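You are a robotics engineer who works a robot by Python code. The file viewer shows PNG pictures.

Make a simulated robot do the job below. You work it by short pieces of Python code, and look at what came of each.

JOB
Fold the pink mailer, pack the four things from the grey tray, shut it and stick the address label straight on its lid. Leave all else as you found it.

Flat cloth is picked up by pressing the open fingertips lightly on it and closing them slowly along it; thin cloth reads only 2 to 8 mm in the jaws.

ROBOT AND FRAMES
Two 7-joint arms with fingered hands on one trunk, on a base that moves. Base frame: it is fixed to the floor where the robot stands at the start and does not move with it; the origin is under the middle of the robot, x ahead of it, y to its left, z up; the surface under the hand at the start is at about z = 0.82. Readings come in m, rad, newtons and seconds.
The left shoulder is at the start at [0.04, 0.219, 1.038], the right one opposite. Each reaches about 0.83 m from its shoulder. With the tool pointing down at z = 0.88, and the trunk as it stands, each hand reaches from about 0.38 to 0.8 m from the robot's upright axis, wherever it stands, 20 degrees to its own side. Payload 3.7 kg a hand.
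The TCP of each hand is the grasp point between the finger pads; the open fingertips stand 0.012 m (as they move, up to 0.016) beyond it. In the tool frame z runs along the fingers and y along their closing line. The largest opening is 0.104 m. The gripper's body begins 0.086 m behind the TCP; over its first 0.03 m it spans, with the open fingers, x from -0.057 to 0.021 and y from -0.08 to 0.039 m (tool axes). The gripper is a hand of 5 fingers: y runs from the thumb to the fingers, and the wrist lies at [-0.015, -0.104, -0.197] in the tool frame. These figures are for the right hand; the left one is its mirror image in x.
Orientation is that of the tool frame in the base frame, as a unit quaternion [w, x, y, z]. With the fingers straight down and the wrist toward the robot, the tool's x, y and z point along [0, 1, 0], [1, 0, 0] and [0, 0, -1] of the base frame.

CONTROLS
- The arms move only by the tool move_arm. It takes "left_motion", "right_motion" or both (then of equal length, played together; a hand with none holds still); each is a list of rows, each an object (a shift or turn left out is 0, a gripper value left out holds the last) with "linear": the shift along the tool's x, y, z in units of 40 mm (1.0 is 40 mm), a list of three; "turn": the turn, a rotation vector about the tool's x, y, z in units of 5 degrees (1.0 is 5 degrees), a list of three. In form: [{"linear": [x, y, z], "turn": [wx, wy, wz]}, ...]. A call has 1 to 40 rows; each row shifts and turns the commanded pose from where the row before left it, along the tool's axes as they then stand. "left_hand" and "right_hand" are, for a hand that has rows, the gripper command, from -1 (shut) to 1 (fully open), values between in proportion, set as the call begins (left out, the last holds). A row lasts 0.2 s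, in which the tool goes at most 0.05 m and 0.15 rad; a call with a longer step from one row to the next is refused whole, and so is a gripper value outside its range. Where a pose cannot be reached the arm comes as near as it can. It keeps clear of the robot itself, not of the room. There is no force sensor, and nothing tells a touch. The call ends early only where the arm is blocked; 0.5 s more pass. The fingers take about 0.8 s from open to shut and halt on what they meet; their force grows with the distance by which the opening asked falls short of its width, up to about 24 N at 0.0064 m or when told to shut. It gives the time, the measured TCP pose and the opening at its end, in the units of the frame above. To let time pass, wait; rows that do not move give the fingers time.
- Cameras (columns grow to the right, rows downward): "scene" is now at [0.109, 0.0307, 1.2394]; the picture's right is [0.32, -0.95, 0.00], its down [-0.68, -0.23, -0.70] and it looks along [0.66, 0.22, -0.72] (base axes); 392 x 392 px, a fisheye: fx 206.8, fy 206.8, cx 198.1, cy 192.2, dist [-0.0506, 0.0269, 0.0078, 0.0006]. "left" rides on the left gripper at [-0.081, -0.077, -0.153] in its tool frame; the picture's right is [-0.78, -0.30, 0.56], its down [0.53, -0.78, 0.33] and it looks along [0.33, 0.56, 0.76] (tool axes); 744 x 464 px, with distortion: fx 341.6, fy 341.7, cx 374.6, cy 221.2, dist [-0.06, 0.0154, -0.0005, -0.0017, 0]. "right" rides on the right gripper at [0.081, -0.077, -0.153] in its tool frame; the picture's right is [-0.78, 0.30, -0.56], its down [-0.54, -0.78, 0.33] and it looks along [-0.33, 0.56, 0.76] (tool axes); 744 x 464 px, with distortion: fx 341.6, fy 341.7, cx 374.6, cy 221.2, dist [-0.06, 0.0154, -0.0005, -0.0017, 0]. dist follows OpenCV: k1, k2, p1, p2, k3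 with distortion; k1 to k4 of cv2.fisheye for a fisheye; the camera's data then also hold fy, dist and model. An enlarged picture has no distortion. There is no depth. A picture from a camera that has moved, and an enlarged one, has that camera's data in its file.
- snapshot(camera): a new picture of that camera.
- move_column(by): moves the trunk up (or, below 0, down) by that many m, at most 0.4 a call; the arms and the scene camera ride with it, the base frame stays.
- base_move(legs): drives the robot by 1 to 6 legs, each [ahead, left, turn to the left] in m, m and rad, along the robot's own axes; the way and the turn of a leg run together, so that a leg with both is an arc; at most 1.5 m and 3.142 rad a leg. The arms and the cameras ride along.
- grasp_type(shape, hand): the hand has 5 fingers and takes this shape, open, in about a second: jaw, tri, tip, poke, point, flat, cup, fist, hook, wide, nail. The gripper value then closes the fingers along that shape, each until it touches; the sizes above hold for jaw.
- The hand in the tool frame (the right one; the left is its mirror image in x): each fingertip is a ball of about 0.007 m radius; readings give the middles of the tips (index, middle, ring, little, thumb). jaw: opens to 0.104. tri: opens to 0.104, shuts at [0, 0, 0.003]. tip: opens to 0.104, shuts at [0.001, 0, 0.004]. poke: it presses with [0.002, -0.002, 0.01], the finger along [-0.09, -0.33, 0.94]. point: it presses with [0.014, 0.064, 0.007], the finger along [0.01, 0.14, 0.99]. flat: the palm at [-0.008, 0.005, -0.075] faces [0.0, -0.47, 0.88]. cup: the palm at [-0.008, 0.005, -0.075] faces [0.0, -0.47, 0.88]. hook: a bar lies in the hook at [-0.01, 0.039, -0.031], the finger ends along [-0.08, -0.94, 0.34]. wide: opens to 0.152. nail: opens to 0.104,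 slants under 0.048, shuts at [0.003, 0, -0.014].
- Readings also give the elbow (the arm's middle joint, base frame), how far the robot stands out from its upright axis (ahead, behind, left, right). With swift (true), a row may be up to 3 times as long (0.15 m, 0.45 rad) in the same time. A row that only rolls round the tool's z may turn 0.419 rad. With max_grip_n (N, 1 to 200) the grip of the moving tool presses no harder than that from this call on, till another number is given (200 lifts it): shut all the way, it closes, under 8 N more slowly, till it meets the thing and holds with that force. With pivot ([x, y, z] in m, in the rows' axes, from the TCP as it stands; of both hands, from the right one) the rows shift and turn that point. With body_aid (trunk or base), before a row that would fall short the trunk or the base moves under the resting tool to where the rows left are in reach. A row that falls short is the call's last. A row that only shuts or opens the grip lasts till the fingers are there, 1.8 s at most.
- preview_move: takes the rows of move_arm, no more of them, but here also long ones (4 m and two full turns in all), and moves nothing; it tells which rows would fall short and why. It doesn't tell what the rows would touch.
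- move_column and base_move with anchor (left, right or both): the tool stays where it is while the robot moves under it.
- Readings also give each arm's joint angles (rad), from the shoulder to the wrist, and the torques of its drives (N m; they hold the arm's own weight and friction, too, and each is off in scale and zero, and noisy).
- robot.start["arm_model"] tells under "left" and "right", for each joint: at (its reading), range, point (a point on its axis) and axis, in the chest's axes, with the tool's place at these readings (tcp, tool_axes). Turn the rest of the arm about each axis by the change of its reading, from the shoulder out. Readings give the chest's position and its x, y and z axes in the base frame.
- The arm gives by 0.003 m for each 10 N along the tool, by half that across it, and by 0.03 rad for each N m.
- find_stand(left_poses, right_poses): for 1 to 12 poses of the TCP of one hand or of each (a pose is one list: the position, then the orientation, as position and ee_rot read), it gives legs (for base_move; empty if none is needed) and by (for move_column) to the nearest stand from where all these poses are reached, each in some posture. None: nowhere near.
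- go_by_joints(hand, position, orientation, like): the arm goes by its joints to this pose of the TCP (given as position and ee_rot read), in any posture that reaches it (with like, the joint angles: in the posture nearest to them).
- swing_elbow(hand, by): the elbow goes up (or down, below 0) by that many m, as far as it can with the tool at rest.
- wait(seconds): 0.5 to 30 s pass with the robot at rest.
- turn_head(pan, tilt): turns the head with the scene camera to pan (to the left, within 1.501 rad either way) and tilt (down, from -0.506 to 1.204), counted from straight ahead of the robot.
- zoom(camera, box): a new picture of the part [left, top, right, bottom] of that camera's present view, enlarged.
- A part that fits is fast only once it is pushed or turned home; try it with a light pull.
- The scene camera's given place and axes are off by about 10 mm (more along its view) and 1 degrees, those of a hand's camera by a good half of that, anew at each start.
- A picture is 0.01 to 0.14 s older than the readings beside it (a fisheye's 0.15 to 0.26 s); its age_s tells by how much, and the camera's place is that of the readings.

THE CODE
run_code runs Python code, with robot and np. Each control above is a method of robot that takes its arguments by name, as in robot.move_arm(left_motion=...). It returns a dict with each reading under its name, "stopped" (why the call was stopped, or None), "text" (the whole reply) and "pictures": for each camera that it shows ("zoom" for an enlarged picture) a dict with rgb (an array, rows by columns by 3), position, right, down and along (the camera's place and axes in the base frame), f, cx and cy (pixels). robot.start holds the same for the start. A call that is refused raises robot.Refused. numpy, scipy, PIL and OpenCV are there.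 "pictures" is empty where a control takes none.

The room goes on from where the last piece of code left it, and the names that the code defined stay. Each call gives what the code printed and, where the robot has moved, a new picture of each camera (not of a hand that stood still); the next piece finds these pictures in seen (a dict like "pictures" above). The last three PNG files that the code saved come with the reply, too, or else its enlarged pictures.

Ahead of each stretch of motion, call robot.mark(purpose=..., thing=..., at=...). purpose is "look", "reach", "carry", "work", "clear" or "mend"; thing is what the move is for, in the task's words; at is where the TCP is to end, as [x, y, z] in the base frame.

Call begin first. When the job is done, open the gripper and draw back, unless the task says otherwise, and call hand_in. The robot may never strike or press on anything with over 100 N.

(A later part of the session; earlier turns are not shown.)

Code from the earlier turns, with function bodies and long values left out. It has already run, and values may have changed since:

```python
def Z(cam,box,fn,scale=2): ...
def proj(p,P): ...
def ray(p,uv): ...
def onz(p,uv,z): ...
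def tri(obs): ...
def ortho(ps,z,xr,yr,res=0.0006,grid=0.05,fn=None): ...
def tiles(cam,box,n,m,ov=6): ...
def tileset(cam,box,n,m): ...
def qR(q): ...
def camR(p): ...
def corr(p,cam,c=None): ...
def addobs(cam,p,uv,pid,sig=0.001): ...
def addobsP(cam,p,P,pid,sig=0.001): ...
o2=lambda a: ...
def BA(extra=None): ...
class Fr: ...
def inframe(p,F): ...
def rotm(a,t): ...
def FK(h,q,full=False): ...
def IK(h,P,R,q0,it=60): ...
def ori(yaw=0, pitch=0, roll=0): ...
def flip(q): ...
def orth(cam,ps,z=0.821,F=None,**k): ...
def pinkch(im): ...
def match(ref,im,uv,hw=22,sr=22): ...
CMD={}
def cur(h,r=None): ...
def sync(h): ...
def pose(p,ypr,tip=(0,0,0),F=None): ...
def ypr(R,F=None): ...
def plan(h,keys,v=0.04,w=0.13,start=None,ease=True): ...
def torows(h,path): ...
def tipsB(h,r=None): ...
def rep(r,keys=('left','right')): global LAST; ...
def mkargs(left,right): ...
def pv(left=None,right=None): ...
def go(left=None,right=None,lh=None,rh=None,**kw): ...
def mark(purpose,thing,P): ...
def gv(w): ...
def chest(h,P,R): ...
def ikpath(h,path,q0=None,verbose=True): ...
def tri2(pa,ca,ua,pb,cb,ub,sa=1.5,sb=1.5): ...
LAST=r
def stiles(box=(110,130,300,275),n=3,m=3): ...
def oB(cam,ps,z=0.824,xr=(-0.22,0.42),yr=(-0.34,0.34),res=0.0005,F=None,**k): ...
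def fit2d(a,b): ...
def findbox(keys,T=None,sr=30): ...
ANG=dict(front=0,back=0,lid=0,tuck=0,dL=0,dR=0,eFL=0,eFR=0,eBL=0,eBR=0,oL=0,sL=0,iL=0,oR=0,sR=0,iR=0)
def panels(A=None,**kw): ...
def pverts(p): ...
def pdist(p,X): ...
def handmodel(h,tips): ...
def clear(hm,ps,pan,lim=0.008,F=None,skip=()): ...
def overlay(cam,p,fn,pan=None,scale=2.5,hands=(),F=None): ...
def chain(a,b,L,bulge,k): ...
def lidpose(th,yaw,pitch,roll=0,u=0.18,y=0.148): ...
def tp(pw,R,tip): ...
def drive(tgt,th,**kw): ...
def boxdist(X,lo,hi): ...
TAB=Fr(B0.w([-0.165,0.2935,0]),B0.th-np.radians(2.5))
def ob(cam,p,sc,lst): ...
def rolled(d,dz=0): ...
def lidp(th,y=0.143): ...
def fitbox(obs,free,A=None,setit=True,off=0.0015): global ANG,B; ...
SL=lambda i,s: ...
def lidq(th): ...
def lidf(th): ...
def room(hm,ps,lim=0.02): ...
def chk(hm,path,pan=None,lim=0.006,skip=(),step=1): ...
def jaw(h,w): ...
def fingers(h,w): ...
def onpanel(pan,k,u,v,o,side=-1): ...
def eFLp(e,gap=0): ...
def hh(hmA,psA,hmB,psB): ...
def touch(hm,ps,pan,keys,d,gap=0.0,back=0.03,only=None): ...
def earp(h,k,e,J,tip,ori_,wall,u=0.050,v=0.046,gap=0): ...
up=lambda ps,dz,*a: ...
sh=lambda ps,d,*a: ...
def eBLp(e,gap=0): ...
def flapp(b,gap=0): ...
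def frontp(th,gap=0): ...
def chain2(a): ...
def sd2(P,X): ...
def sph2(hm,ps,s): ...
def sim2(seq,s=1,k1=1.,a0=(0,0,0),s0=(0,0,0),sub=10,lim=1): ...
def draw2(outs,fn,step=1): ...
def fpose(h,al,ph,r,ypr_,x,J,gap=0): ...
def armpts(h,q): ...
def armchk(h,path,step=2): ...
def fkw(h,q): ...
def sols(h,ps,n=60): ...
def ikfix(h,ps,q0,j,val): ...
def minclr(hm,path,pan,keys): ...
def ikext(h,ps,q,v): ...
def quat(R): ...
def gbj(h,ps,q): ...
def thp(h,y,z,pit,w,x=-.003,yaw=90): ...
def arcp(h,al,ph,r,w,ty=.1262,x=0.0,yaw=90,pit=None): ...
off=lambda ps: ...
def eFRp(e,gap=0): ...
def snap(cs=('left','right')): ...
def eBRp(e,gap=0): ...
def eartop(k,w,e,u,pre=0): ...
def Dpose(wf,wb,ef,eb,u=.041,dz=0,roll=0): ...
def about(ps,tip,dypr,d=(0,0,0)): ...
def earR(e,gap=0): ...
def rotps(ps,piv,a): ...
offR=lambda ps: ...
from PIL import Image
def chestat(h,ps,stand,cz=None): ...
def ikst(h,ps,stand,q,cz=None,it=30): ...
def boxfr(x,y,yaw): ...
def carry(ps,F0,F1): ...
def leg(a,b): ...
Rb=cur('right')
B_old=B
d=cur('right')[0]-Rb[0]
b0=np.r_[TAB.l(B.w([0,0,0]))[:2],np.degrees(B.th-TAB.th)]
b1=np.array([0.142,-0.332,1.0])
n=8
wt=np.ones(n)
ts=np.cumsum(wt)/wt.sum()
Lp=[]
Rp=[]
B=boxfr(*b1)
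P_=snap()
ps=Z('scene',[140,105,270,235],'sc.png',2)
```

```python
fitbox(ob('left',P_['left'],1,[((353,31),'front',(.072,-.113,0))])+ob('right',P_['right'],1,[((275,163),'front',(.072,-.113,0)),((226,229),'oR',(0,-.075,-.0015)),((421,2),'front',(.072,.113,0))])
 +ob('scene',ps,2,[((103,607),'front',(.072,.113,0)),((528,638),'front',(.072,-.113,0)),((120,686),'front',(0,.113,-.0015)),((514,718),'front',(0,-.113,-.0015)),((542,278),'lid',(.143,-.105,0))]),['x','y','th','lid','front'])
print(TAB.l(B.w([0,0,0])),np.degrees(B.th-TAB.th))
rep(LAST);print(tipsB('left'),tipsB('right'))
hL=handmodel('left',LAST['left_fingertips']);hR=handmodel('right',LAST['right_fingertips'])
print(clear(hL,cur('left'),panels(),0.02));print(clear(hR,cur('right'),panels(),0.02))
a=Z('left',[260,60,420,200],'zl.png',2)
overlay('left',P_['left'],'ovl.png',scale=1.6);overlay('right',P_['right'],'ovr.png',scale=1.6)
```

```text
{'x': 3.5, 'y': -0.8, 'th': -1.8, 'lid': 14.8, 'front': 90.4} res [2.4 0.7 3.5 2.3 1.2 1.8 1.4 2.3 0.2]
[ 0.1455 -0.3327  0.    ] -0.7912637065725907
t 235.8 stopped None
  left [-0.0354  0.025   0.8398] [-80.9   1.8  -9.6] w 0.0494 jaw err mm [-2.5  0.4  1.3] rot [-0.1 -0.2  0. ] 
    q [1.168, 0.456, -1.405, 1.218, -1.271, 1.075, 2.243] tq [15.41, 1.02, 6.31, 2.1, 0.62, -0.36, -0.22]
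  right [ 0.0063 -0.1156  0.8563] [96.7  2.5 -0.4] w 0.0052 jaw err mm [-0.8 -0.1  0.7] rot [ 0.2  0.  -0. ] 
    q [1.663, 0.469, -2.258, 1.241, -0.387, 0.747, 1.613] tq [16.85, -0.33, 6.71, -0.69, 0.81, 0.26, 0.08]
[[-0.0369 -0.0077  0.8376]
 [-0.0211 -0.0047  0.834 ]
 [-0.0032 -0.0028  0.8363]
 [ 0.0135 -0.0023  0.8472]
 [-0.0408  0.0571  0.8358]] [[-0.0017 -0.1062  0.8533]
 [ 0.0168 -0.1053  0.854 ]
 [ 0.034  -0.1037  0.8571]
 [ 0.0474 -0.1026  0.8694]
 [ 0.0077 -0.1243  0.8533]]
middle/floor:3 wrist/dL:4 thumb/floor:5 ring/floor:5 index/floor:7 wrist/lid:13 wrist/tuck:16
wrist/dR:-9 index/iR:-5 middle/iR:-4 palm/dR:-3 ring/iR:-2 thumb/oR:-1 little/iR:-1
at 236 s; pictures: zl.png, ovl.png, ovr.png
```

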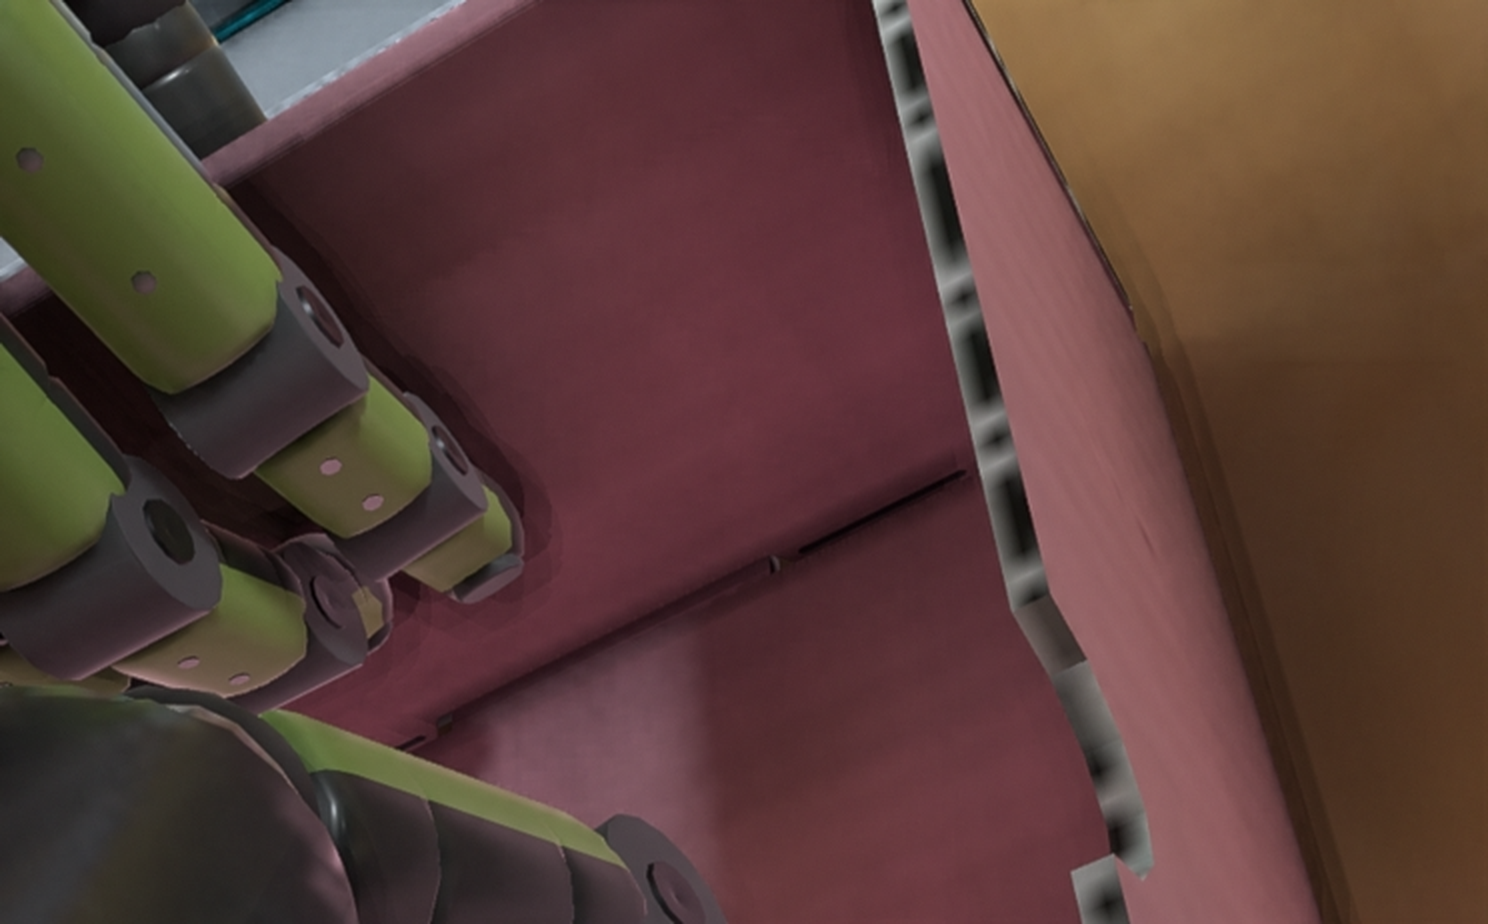

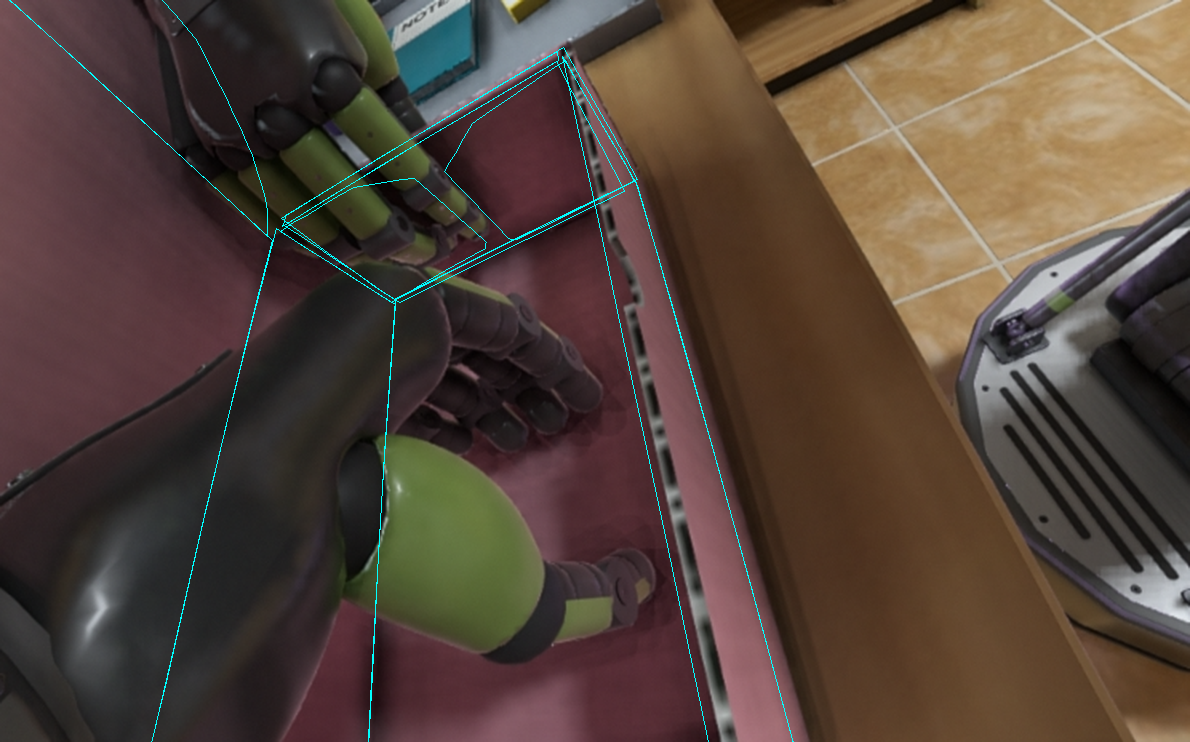

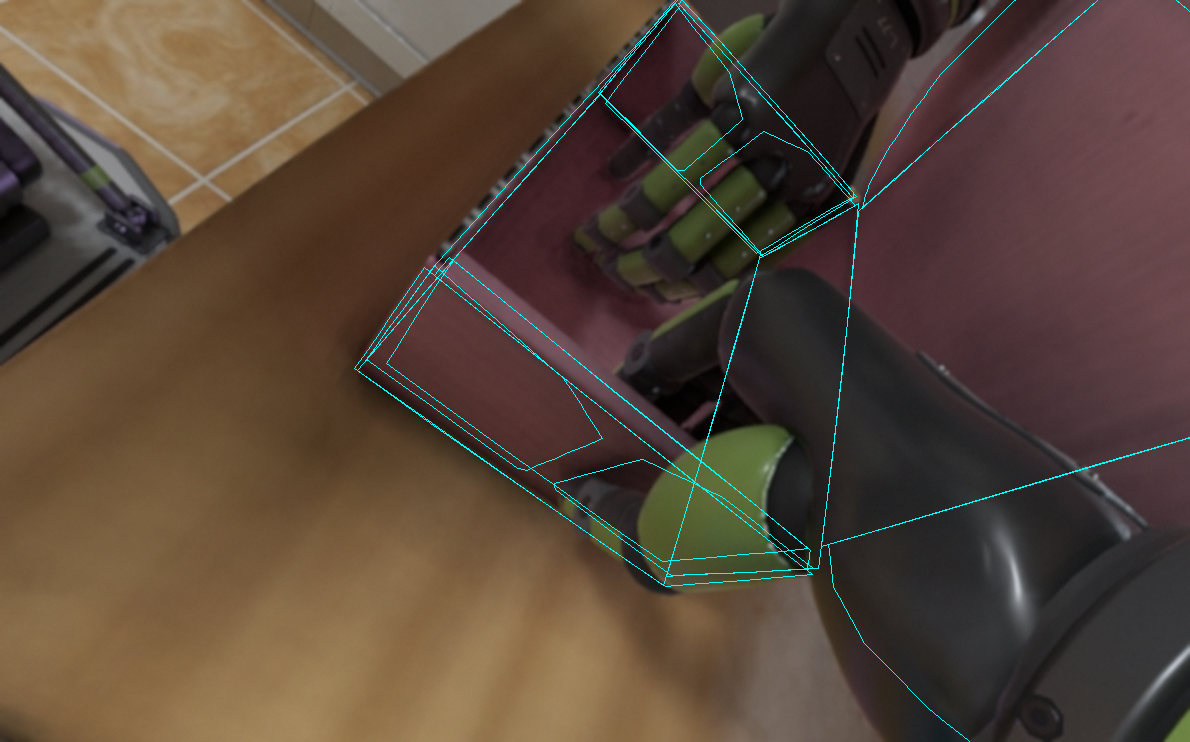

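```python
B=Fr(B.w([-0.0015,0,0]),B.th)
ANG['lid']=20;ANG['back']=87
J28=jaw('right',0.028);h28=handmodel('right',J28)
tipF=J28[:2].mean(0)
eR=np.array([-0.001,0.0003,0.0008]);eL=np.array([-0.002,0.0006,0.0015])
for yp in[(88,0,-4),(85,0,-8),(80,0,-4),(75,0,-4)]:
  for x in(-0.012,-0.02):
    k=pose([x,-0.1118,0.9035],yp,tipF);print(yp,x,np.round(B.l(k[0]+J28@k[1].T)[:,2],4),clear(h28,k,panels(),0.012))
for p_,yp in[((-0.027,0.022,0.8368),(-85,1.5,-9.6)),((-0.03,0.015,0.8368),(-84,1.5,-9.6)),((-0.03,0.005,0.8368),(-84,-3,-9.6))]:
    k=pose(p_,yp);print(p_,yp,[clear(hL,k,panels(lid=a),0.008,skip=('floor',)) for a in(12,16,20)],np.round(B.l(k[0]+np.array(LAST['left_fingertips'])@k[1].T)[:,2],4))
```

```text
(88, 0, -4) -0.012 [0.903  0.904  0.9091 0.9221 0.9045] index/sR:-1 index/iR:-1 middle/sR:0 middle/iR:0 index/oR:1 middle/oR:2 ring/sR:5
(88, 0, -4) -0.02 [0.903  0.904  0.9091 0.9221 0.9045] index/sR:-1 index/iR:-1 middle/sR:0 middle/iR:0 index/oR:1 middle/oR:2 index/eFR:5
(85, 0, -8) -0.012 [0.9025 0.9045 0.9108 0.9248 0.9043] index/sR:-1 index/iR:-1 middle/sR:1 index/oR:1 middle/iR:1 middle/oR:2 ring/sR:7
(85, 0, -8) -0.02 [0.9025 0.9045 0.9108 0.9248 0.9043] index/sR:-1 index/iR:-1 middle/sR:1 index/oR:1 middle/iR:1 middle/oR:2 index/eFR:5
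(80, 0, -4) -0.012 [0.903  0.904  0.9091 0.9221 0.9045] index/sR:-1 index/iR:-1 middle/sR:0 middle/iR:1 middle/oR:1 index/oR:2 ring/sR:6
(80, 0, -4) -0.02 [0.903  0.904  0.9091 0.9221 0.9045] index/sR:-1 index/iR:-1 middle/sR:0 middle/iR:1 middle/oR:1 index/oR:2 ring/sR:6
(75, 0, -4) -0.012 [0.903  0.904  0.9091 0.9221 0.9045] index/sR:-1 index/iR:-1 middle/sR:0 middle/oR:1 middle/iR:1 index/oR:2 ring/sR:6
(75, 0, -4) -0.02 [0.903  0.904  0.9091 0.9221 0.9045] index/sR:-1 index/iR:-1 middle/sR:0 middle/oR:1 middle/iR:1 index/oR:2 ring/sR:6
(-0.027, 0.022, 0.8368) (-85, 1.5, -9.6) ['wrist/dL:-8 wrist/lid:1 wrist/tuck:4', 'wrist/dL:-17 wrist/lid:-7 wrist/tuck:-3', 'wrist/dL:-24 wrist/lid:-15 wrist/tuck:-10'] [0.8344 0.8309 0.8331 0.8441 0.833 ]
(-0.03, 0.015, 0.8368) (-84, 1.5, -9.6) ['wrist/dL:-3 wrist/lid:2 wrist/tuck:5', 'wrist/dL:-12 wrist/lid:-7 wrist/tuck:-4', 'wrist/dL:-20 wrist/lid:-15 wrist/tuck:-11'] [0.8344 0.8309 0.8331 0.8441 0.833 ]
(-0.03, 0.005, 0.8368) (-84, -3, -9.6) ['wrist/tuck:-6 wrist/lid:-6 wrist/dL:-5', 'wrist/tuck:-16 wrist/lid:-15 wrist/dL:-14', 'wrist/tuck:-27 wrist/lid:-25 wrist/dL:-22'] [0.8319 0.8284 0.8306 0.8413 0.8355]
at 236 s; pictures: none, as the robot has not moved
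```

```python
Lh=pose(np.array([-0.033,0.015,0.8368])-eL,(-82.5,1.0,-10.5))
print([clear(hL,sh(Lh,eL),panels(lid=a),0.008,skip=('floor',)) for a in(12,16,20)])
Lp=[up(Lh,0.002),up(Lh,-0.003),up(Lh,-0.007)]
mark('work','pink mailer',Lp[-1][0])
go(left=Lp)
top=pose(np.array([-0.012,-0.1118,0.9035])-eR,(85,0,-3),tipF)
k1=pose([-0.003,-0.1165,0.880],(91,1,-1));k2=sh(up(top,0.012),[0,0.012,0]);k3=up(top,0.008)
p1=[CMD['right']]+plan('right',[k1,k2,k3,up(top,0.0,0.012),up(top,-0.012,0.008)],v=0.03,ease=False)
print(len(p1));chk(h28,p1,panels(lid=15),0.002);ikpath('right',p1)
```

```text
['wrist/dL:-1 wrist/lid:4 wrist/tuck:7', 'wrist/dL:-9 wrist/lid:-5 wrist/tuck:-2', 'wrist/dL:-17 wrist/lid:-13 wrist/tuck:-10']
t 236.9 stopped None
  left [-0.0323  0.0136  0.836 ] [-82.7   1.4 -10.1] w 0.0499 jaw err mm [-1.3 -0.8  7.7] rot [-0.3 -0.5 -0.1] 
    q [1.155, 0.393, -1.407, 1.138, -1.269, 1.096, 2.197] tq [10.24, 1.96, 2.02, 0.16, -1.0, -0.61, -0.45]
6
  row 0 wrist/dR:-13 palm/dR:-6 palm/lid:2
  row 4 index/sR:-6 index/iR:-6 middle/sR:-6 middle/iR:-5 middle/oR:-3 index/oR:-2 ring/sR:-1
  row 5 ring/sR:-8 middle/sR:-7 middle/iR:-7 index/iR:-7 index/sR:-7 ring/iR:-5 ring/oR:-5
right 0.58(j3) 0.66(j3) 0.67(j7) 0.63(j7) 0.62(j7) 0.62(j7)
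at 237 s; pictures: scene, left
```

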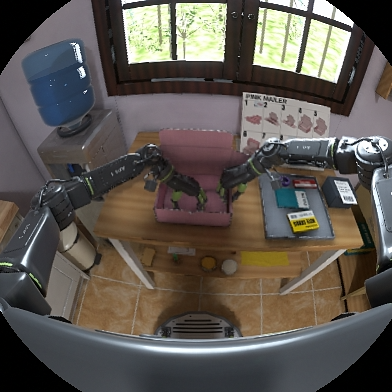

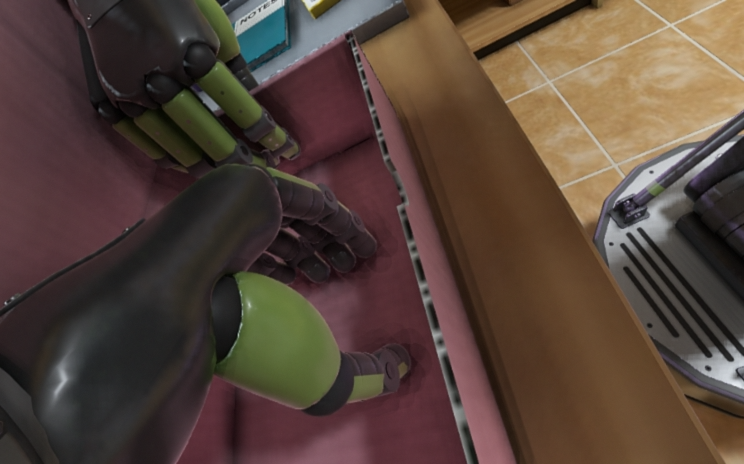

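```python
p1=[CMD['right'],k1,sh(up(top,0.002),[0.002,0.016,0]),sh(up(top,0.011),[0,0.008,0]),up(top,0.008),up(top,0.002)]
chk(h28,p1,panels(lid=15),0.002)
mark('work','pink mailer',top[0])
go(right=p1,rh=gv(0.028),max_grip_n=200)
print(tipsB('right'))
a=Z('left',[180,0,420,180],'zl.png',1)
```

```text
row 0 wrist/dR:-13 palm/dR:-6 palm/lid:2
  row 5 index/sR:1 index/iR:1 middle/sR:1 middle/iR:2
t 239.4 stopped None
  right [-0.0156 -0.1321  0.909 ] [85.1  0.  -2.8] w 0.0268 jaw err mm [-0.   0.7 -0.2] rot [0.  0.2 0.1] 
    q [1.857, 0.613, -2.309, 1.592, -0.663, 0.517, 2.056] tq [15.22, -1.81, 6.52, -1.06, 0.55, -0.15, 0.16]
[[-0.0191 -0.111   0.9045]
 [-0.0026 -0.1128  0.9052]
 [ 0.0147 -0.1127  0.9107]
 [ 0.0282 -0.1131  0.9231]
 [-0.0176 -0.1536  0.9072]]
at 239 s; pictures: scene, right, zl.png
```

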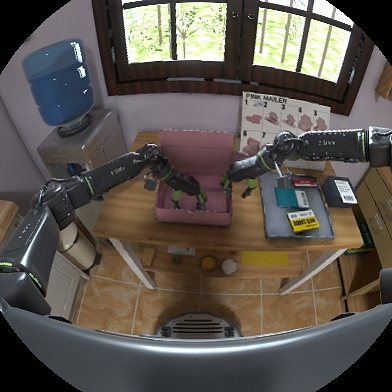

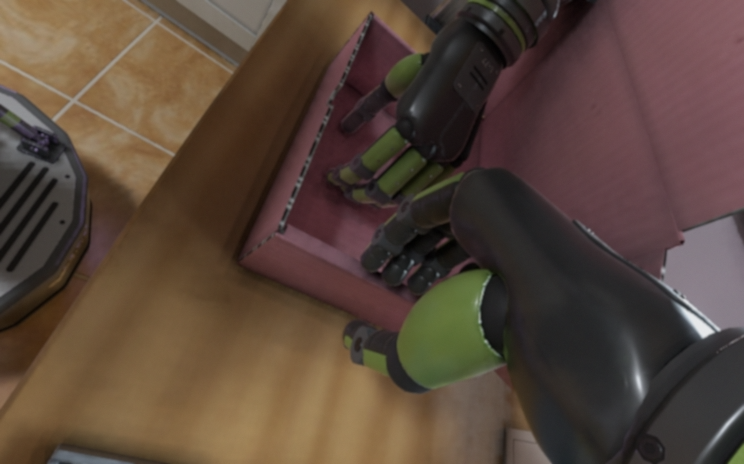

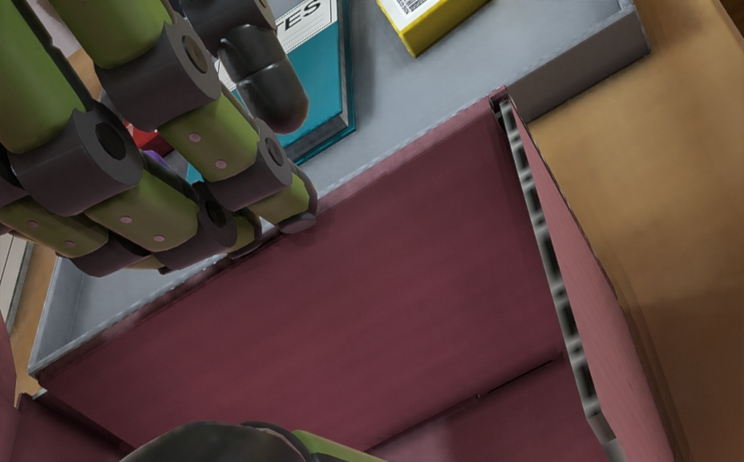

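```python
a0=Z('left',[290,115,380,175],'t0.png',1)
go(right=[up(top,-0.004),up(top,-0.009),up(top,-0.012)])
print(tipsB('right'))
a1=Z('left',[290,115,380,175],'t1.png',1)
W=Image.new('RGB',(a0['rgb'].shape[1],a0['rgb'].shape[0]*2));W.paste(Image.fromarray(a0['rgb']),(0,0));W.paste(Image.fromarray(a1['rgb']),(0,a0['rgb'].shape[0]));W=W.resize((int(W.width*1.5),int(W.height*1.5)),Image.LANCZOS);W.save('t01.png')
import os;os.remove('t0.png');os.remove('t1.png')
```

```text
t 240.5 stopped None
  right [-0.0142 -0.129   0.9052] [85.1  0.6 -3.4] w 0.0285 jaw err mm [ 1.3  3.8 10. ] rot [ 0.6 -0.5  0.1] 
    q [1.836, 0.607, -2.302, 1.581, -0.663, 0.501, 2.044] tq [8.71, 0.33, 1.36, -1.7, -0.65, 0.3, -0.07]
[[-0.0177 -0.1079  0.9009]
 [-0.0017 -0.1119  0.9044]
 [ 0.016  -0.1096  0.9074]
 [ 0.0293 -0.1101  0.92  ]
 [-0.0162 -0.1505  0.9031]]
at 240 s; pictures: scene, right, t01.png
```

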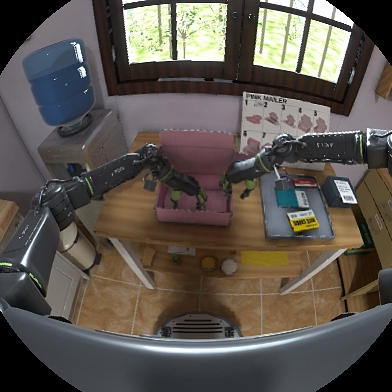

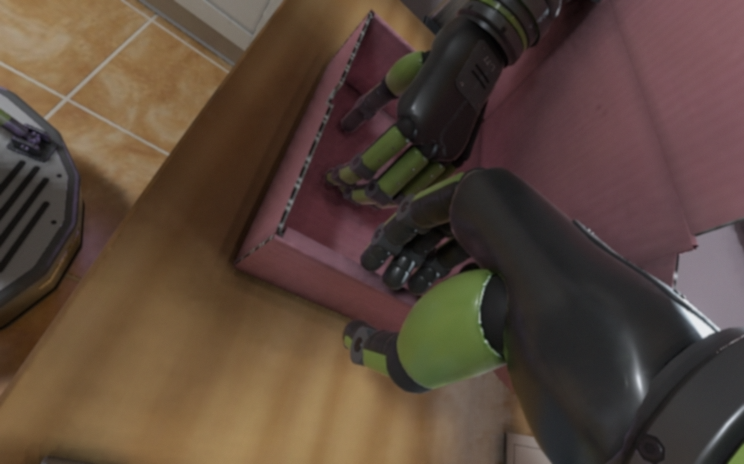

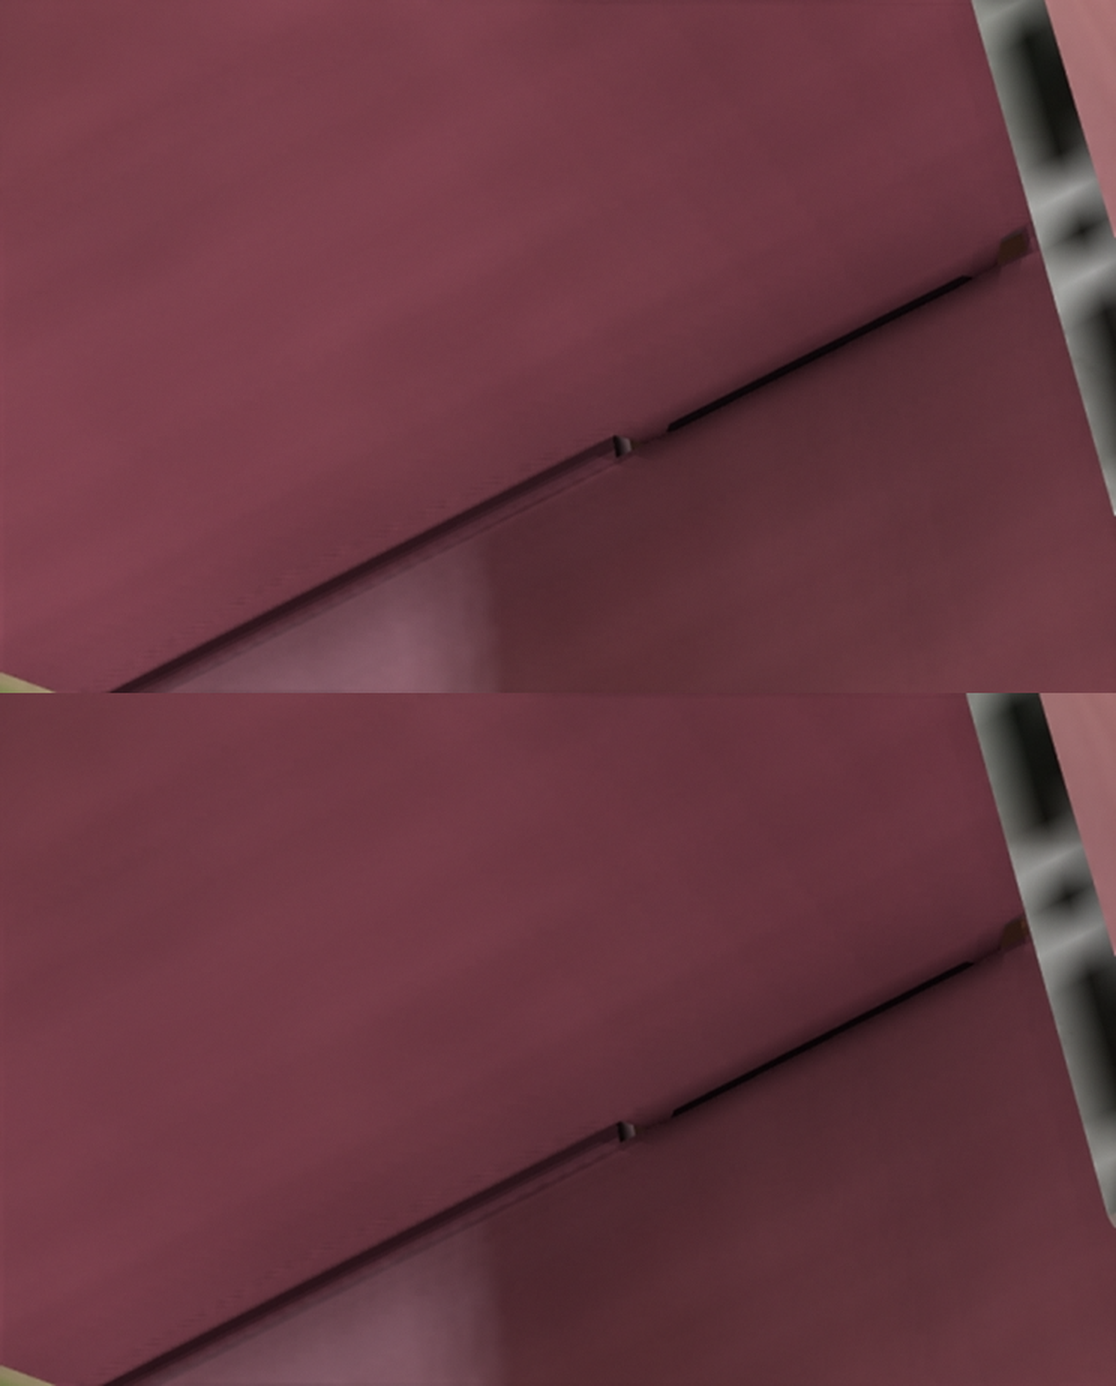

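```python
print(LAST['text'][-700:])
P_=snap()
for cam in('left','right'):
    pc=corr(P_[cam],cam)
    print(cam,B.l(pc['position']))
    for y in(.11,-.11):
        print(y,np.round(proj(pc,B.w(np.array([[x,y,.824] for x in(-.054,-.024,.024,.054)])))).tolist())
a=Z('right',[325,70,405,130],'zr.png',1.5)
```

```text
_shape: jaw
right_fingertips: [[0.0055, 0.0207, 0.0042], [-0.011, 0.0181, 0.0017], [-0.0286, 0.0219, -0.0003], [-0.0426, 0.0227, -0.012], [0.0003, -0.0216, 0.0018]]
right_joint angles: [1.836, 0.607, -2.302, 1.581, -0.663, 0.501, 2.044]
right_joint torques: [8.71, 0.33, 1.36, -1.7, -0.65, 0.3, -0.07]
right_elbow: [0.3327, -0.0678, 1.2519]
right joints allow a turn about the tool's z of: [0.349, -5.585]
trunk travel left (down, up): [-0.433, 0.039]
robot x, y, heading: [-0.1024, 0.1664, 0.412]
stands out: [0.595, 0.321, 0.396, 0.467]
chest position: [-0.1009, 0.1683, 1.1955]
chest axes: [[0.9171, 0.3986, 0.0003], [-0.3986, 0.9171, -0.0005], [-0.0004, 0.0003, 1.0]]
head pan, tilt: [0.0, 0.848]
left [-0.1001  0.083   0.9946]
0.11 [[467.0, 507.0], [400.0, 517.0], [307.0, 529.0], [257.0, 535.0]]
-0.11 [[374.0, 135.0], [340.0, 152.0], [289.0, 178.0], [260.0, 193.0]]
right [-0.1118 -0.189   1.0555]
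0.11 [[346.0, 78.0], [369.0, 96.0], [402.0, 122.0], [420.0, 137.0]]
-0.11 [[264.0, 268.0], [300.0, 285.0], [353.0, 309.0], [381.0, 322.0]]
at 240 s; pictures: zr.png
```

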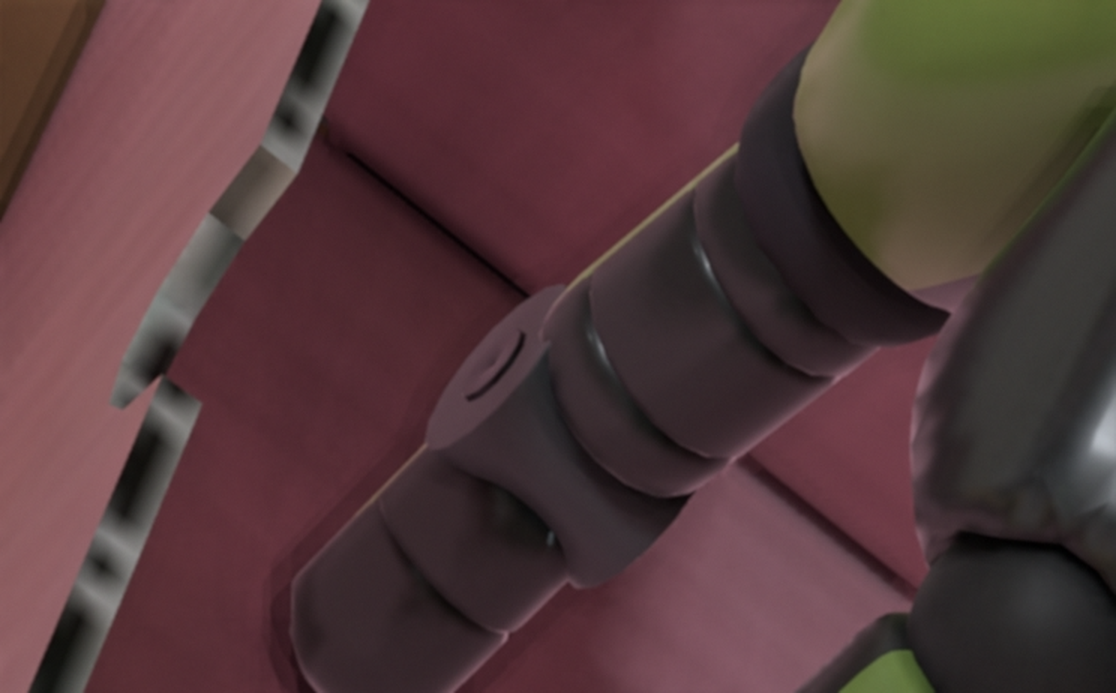

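```python
go(right=[sh(up(top,-0.015),[0,-0.003,0]),sh(up(top,-0.019),[0,-0.005,0])])
print(tipsB('right'))
a2=Z('left',[290,115,380,175],'t2.png',1)
W=Image.new('RGB',(a0['rgb'].shape[1],a0['rgb'].shape[0]*2));W.paste(Image.fromarray(a1['rgb']),(0,0));W.paste(Image.fromarray(a2['rgb']),(0,a0['rgb'].shape[0]));W=W.resize((int(W.width*1.5),int(W.height*1.5)),Image.LANCZOS);W.save('t01.png')
os.remove('t2.png')
```

```text
t 241.4 stopped None
  right [-0.0156 -0.1318  0.9053] [85.2  1.4 -4.1] w 0.0279 jaw err mm [-0.   6.  17.1] rot [ 1.3 -1.2  0.2] 
    q [1.829, 0.627, -2.293, 1.587, -0.663, 0.496, 2.025] tq [2.52, 0.09, -3.47, -1.55, -1.64, 0.85, -0.14]
[[-0.0193 -0.1097  0.9016]
 [-0.0028 -0.1136  0.9045]
 [ 0.0147 -0.1124  0.9082]
 [ 0.0278 -0.113   0.9208]
 [-0.0176 -0.1533  0.903 ]]
at 241 s; pictures: scene, t01.png
```

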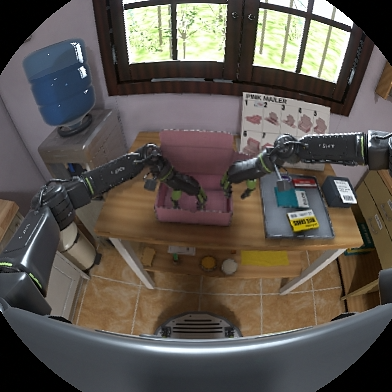

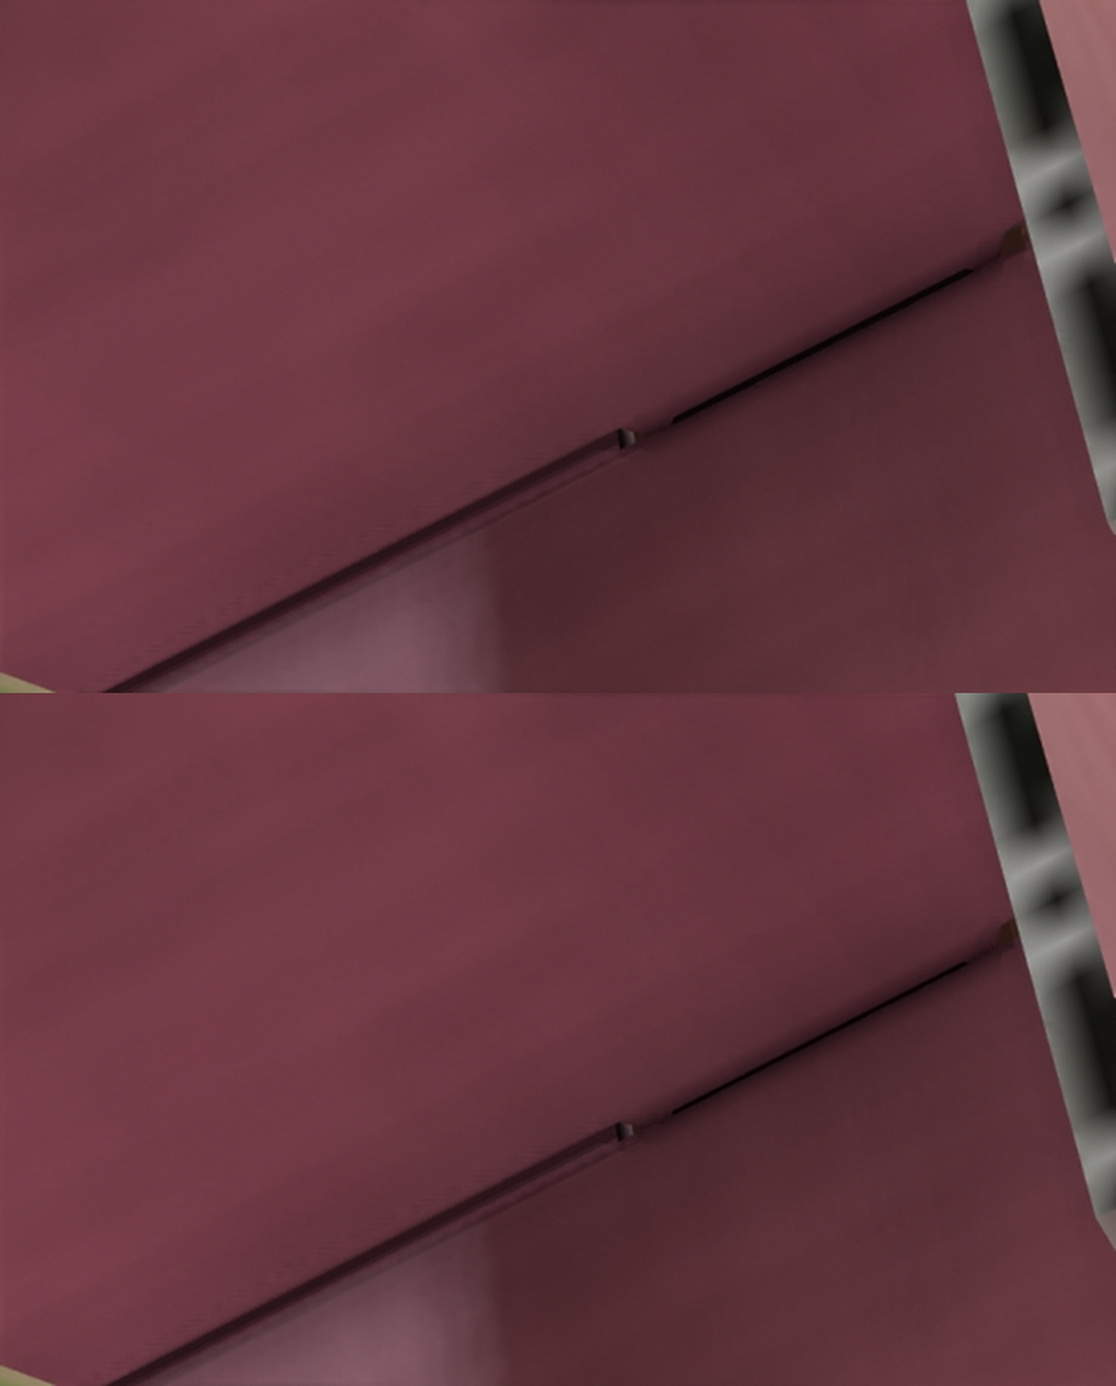

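```python
P_=snap();ps=Z('scene',[140,105,270,235],'sc.png',2)
Image.fromarray(P_['right']['rgb']).resize((1488,928),Image.LANCZOS).save('r2.png')
```

```text
at 241 s; pictures: sc.png, r2.png
```

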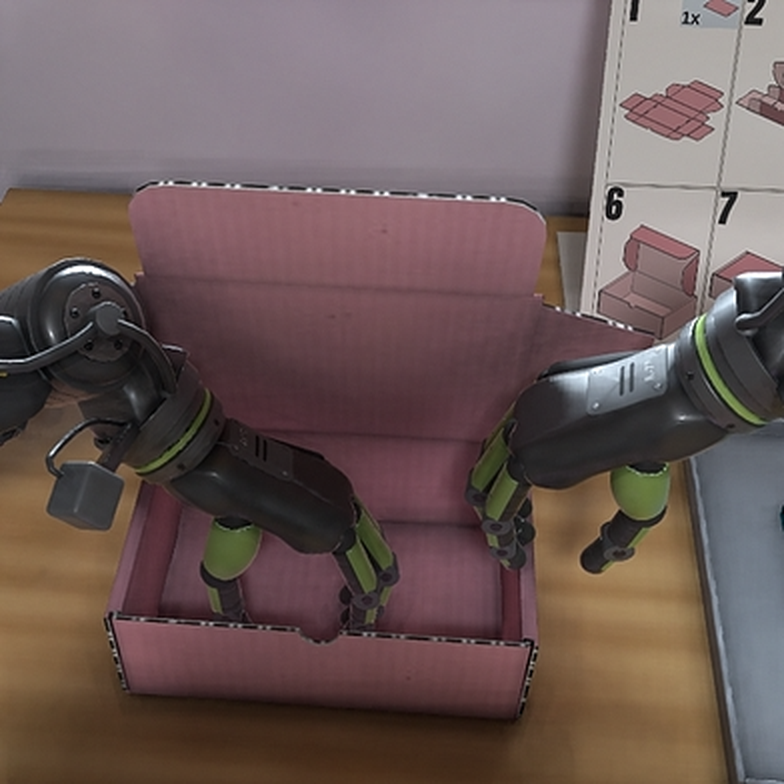

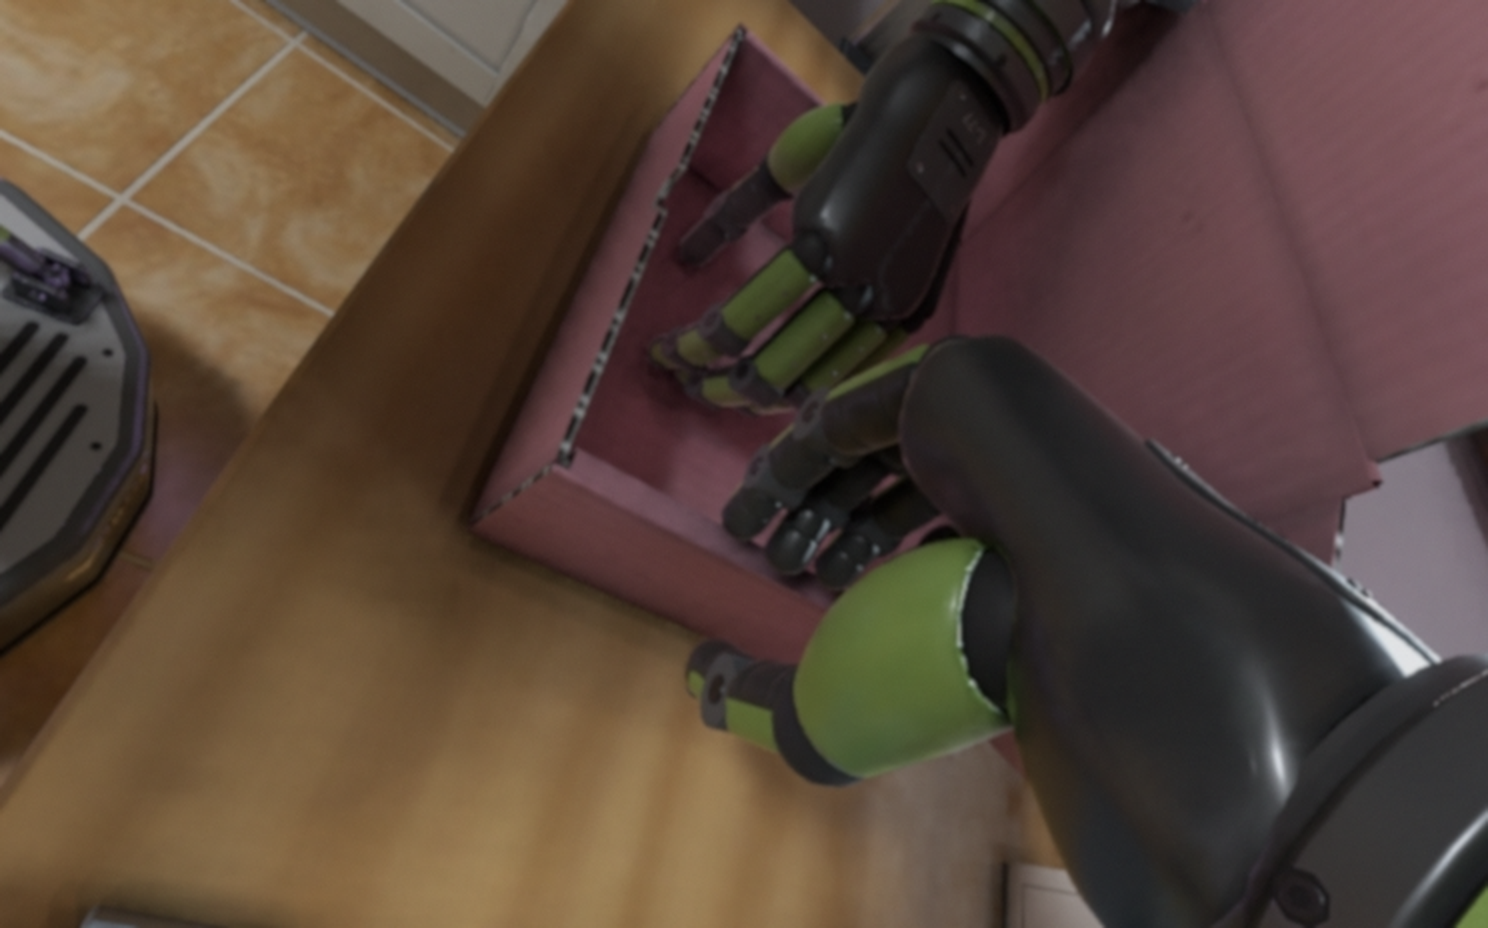

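```python
fitbox(ob('right',P_['right'],2,[((565,460),'front',(.072,-.113,0)),((741,29),'front',(.072,.113,0)),((472,524),'front',(0,-.115,-.0015)),((1380,483),'lid',(.143,-.105,0))])+ob('left',P_['left'],1,[((350,35),'front',(.072,-.113,0))]),['x','y','th','lid','front'])
print(TAB.l(B.w([0,0,0])),np.degrees(B.th-TAB.th))
J40=jaw('right',0.04);h40=handmodel('right',J40)
def flapP(h,b,lid,yp,J,u=0.042,v=0.092,gap=0.0):
    k='d'+h[0].upper();pan=panels(**{'lid':lid,k:b});return pose(onpanel(pan,k,u,v,.0085+gap),yp,J[4])
L0=18
for yw in(-15,0,15):
  print('yaw',yw)
  for b in(0,30,60,90,110):
    k=flapP('right',b,L0,(yw,14,70),J40);print('  ',b,np.round(B.l(k[0]),3),clear(h40,k,panels(lid=L0,dR=b),0.008))
```

```text
{'x': -0.0, 'y': 1.2, 'th': 0.9, 'lid': 16.9, 'front': 89.3} res [1.1 0.5 0.5 1.4 3.4]
[ 0.144  -0.3315  0.    ] 0.08812719581392699
yaw -15
   0 [ 0.087 -0.157  0.993] thumb/dR:-8 thumbM/dR:-7
   30 [ 0.066 -0.156  0.988] thumbM/dR:-8 thumb/dR:-5
   60 [ 0.048 -0.144  0.983] thumb/dR:0 thumbM/dR:3
   90 [ 0.038 -0.124  0.98 ] thumb/dR:-0
   110 [ 0.038 -0.109  0.98 ] thumb/dR:0 index/lid:4 index/dR:4 middle/lid:6 middle/dR:6
yaw 0
   0 [ 0.089 -0.15   0.993] thumbM/dR:-11 thumb/dR:-9
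   30 [ 0.068 -0.149  0.988] thumbM/dR:-2 thumb/dR:0
   60 [ 0.05  -0.137  0.983] thumb/dR:0 thumbM/dR:8
   90 [ 0.04  -0.117  0.98 ] thumb/dR:-0 index/lid:6 index/dR:6
   110 [ 0.04  -0.102  0.98 ] thumb/dR:0 middle/lid:4 index/lid:4 middle/dR:5 ring/lid:6 ring/dR:6 index/dR:7
yaw 15
   0 [ 0.089 -0.143  0.993] thumbM/dR:-8 thumb/dR:-5
   30 [ 0.068 -0.142  0.988] thumb/dR:0 thumbM/dR:3
   60 [ 0.05  -0.13   0.983] thumb/dR:0
   90 [ 0.04 -0.11  0.98] thumb/dR:-0 index/lid:2 middle/lid:3 middle/dR:4 index/dR:5 ring/dR:7 ring/lid:7
   110 [ 0.04  -0.095  0.98 ] thumb/dR:0 index/lid:2 middle/lid:3 ring/lid:6
at 241 s; pictures: none, as the robot has not moved
```

```python
def sheetclr(hm,ps):
    X=TAB.l(ps[0]+hm[0]@ps[1].T);lo=np.array([.372,-.92,.82]);hi=np.array([.6,-.50,1.15]);X2=X.copy();X2[:,0]-=np.clip(X[:,2]-.83,0,.3)*0.25
    return (boxdist(X2,lo,hi)-hm[1]).min()
def trayclr(hm,ps):
    X=TAB.l(ps[0]+hm[0]@ps[1].T);return (boxdist(X,np.array([0,-.85,.82]),np.array([.36,-.55,.848]))-hm[1]).min()
def flapkeys(h):
    s=1 if h=='right' else -1;J=jaw(h,0.04);Y=lambda a,b,c:(s*a,b,s*c)
    pre=flapP(h,0,L0,Y(12,14,68),J,u=0.085,gap=0.024);beh=flapP(h,0,L0,Y(12,14,70),J,u=0.05,gap=0.028)
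    arc=[flapP(h,b,l,Y(yw,14,70),J,u=u)+(0.018,) for b,l,yw,u in[(0,L0,12,.044),(25,L0,12,.043),(50,L0,9,.043),(75,L0-2,5,.043),(100,L0-5,0,.043)]]
    return pre,beh,arc
pre,beh,arc=flapkeys('right')
ka=sh(up(top,0.012),[0,-0.004,0]);kb=pose([-0.012,-0.185,0.945],(58,5,22));kc=pose([0.035,-0.212,0.98],(25,11,55))
pA=[up(top,-0.004),ka]+plan('right',[kb,kc,pre,beh+(0.025,)],start=ka,v=0.04,w=0.135)
pB=plan('right',arc,start=beh,v=0.018,ease=False)
print(len(pA),len(pB));chk(h40,pA,panels(),0.008);print('sheet',min(sheetclr(h40,k) for k in pA+pB),'tray',min(trayclr(h40,k) for k in pA+pB))
print([hh(h40,k,hL,cur('left')) for k in pB[-2:]])
q=ikpath('right',pA+pB);print(np.round(q,2));pv(right=pA+pB);armchk('right',pA+pB,4)
```

```text
17 6
  row 0 middle/sR:-4 middle/iR:-4 index/sR:-4 index/iR:-4 ring/sR:0 ring/iR:0 middle/oR:1
  row 2 palm/dR:8
  row 3 palm/dR:2 littleP/dR:4
  row 4 littleP/dR:1 palm/dR:3 littleM/dR:6
  row 5 littleP/dR:5 littleM/dR:5 ringP/dR:6
  row 6 ringP/dR:5 ringM/dR:5
sheet 0.09372274157486012 tray 0.06983834119945788
['thumb/palm:116', 'thumb/palm:101']
right 0.46(j3) 0.62(j3) 0.65(j7) 0.61(j7) 0.57(j7) 0.53(j7) 0.49(j7) 0.50(j7) 0.52(j7) 0.54(j7) 0.55(j7) 0.56(j7) 0.57(j7) 0.61(j7) 0.65(j7) 0.68(j7) 0.69(j7) 0.74(j7) 0.79(j7) 0.84(j7) 0.89(j3) 0.97(j4) 0.87(j4)
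[ 0.97  0.9  -1.32  1.64  0.67  0.1   1.67]
every row is in reach
right fingertips at the last pose, as now bent (base frame): [[0.476, 0.317, 0.995], [0.479, 0.31, 0.979], [0.488, 0.305, 0.965], [0.496, 0.29, 0.956], [0.438, 0.3, 0.979]]
0 el[-0.06 -0.77  1.22] wr[ 0.12 -0.57  1.1 ]
4 el[-0.09 -0.81  1.18] wr[ 0.14 -0.63  1.12]
8 el[-0.11 -0.83  1.17] wr[ 0.14 -0.7   1.1 ]
12 el[-0.12 -0.84  1.16] wr[ 0.14 -0.75  1.06]
16 el[-0.07 -0.78  1.13] wr[ 0.19 -0.69  1.03]
20 el[-0.11 -0.82  1.12] wr[ 0.12 -0.68  1.01]
at 241 s; pictures: scene
```

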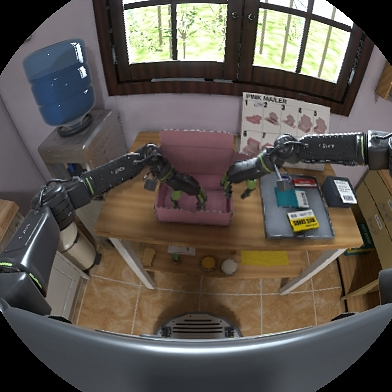

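```python
kb=pose([-0.028,-0.192,0.943],(58,5,22));kc=pose([0.03,-0.218,0.98],(25,11,55));ka=sh(up(top,0.010),[-0.004,-0.004,0])
pA=[up(top,-0.004),ka]+plan('right',[kb,kc,pre,beh+(0.025,)],start=ka,v=0.04,w=0.135)
chk(h40,pA[1:],panels(),0.008)
mark('reach','right dust flap of the mailer',beh[0])
go(right=pA)
ps=Z('scene',[140,105,300,265],'sc.png',2)
```

```text
t 245.3 stopped None
  right [ 0.1148 -0.1519  1.0006] [12.1 14.1 70.2] w 0.0274 jaw err mm [-1.4  0.7 -0.1] rot [ 0.2 -0.   0.1] 
    q [1.339, 0.738, -1.758, 1.054, 0.311, 0.695, 2.271] tq [16.73, 1.8, 7.35, 0.69, 0.83, 0.64, 0.01]
at 245 s; pictures: scene, right, sc.png
```

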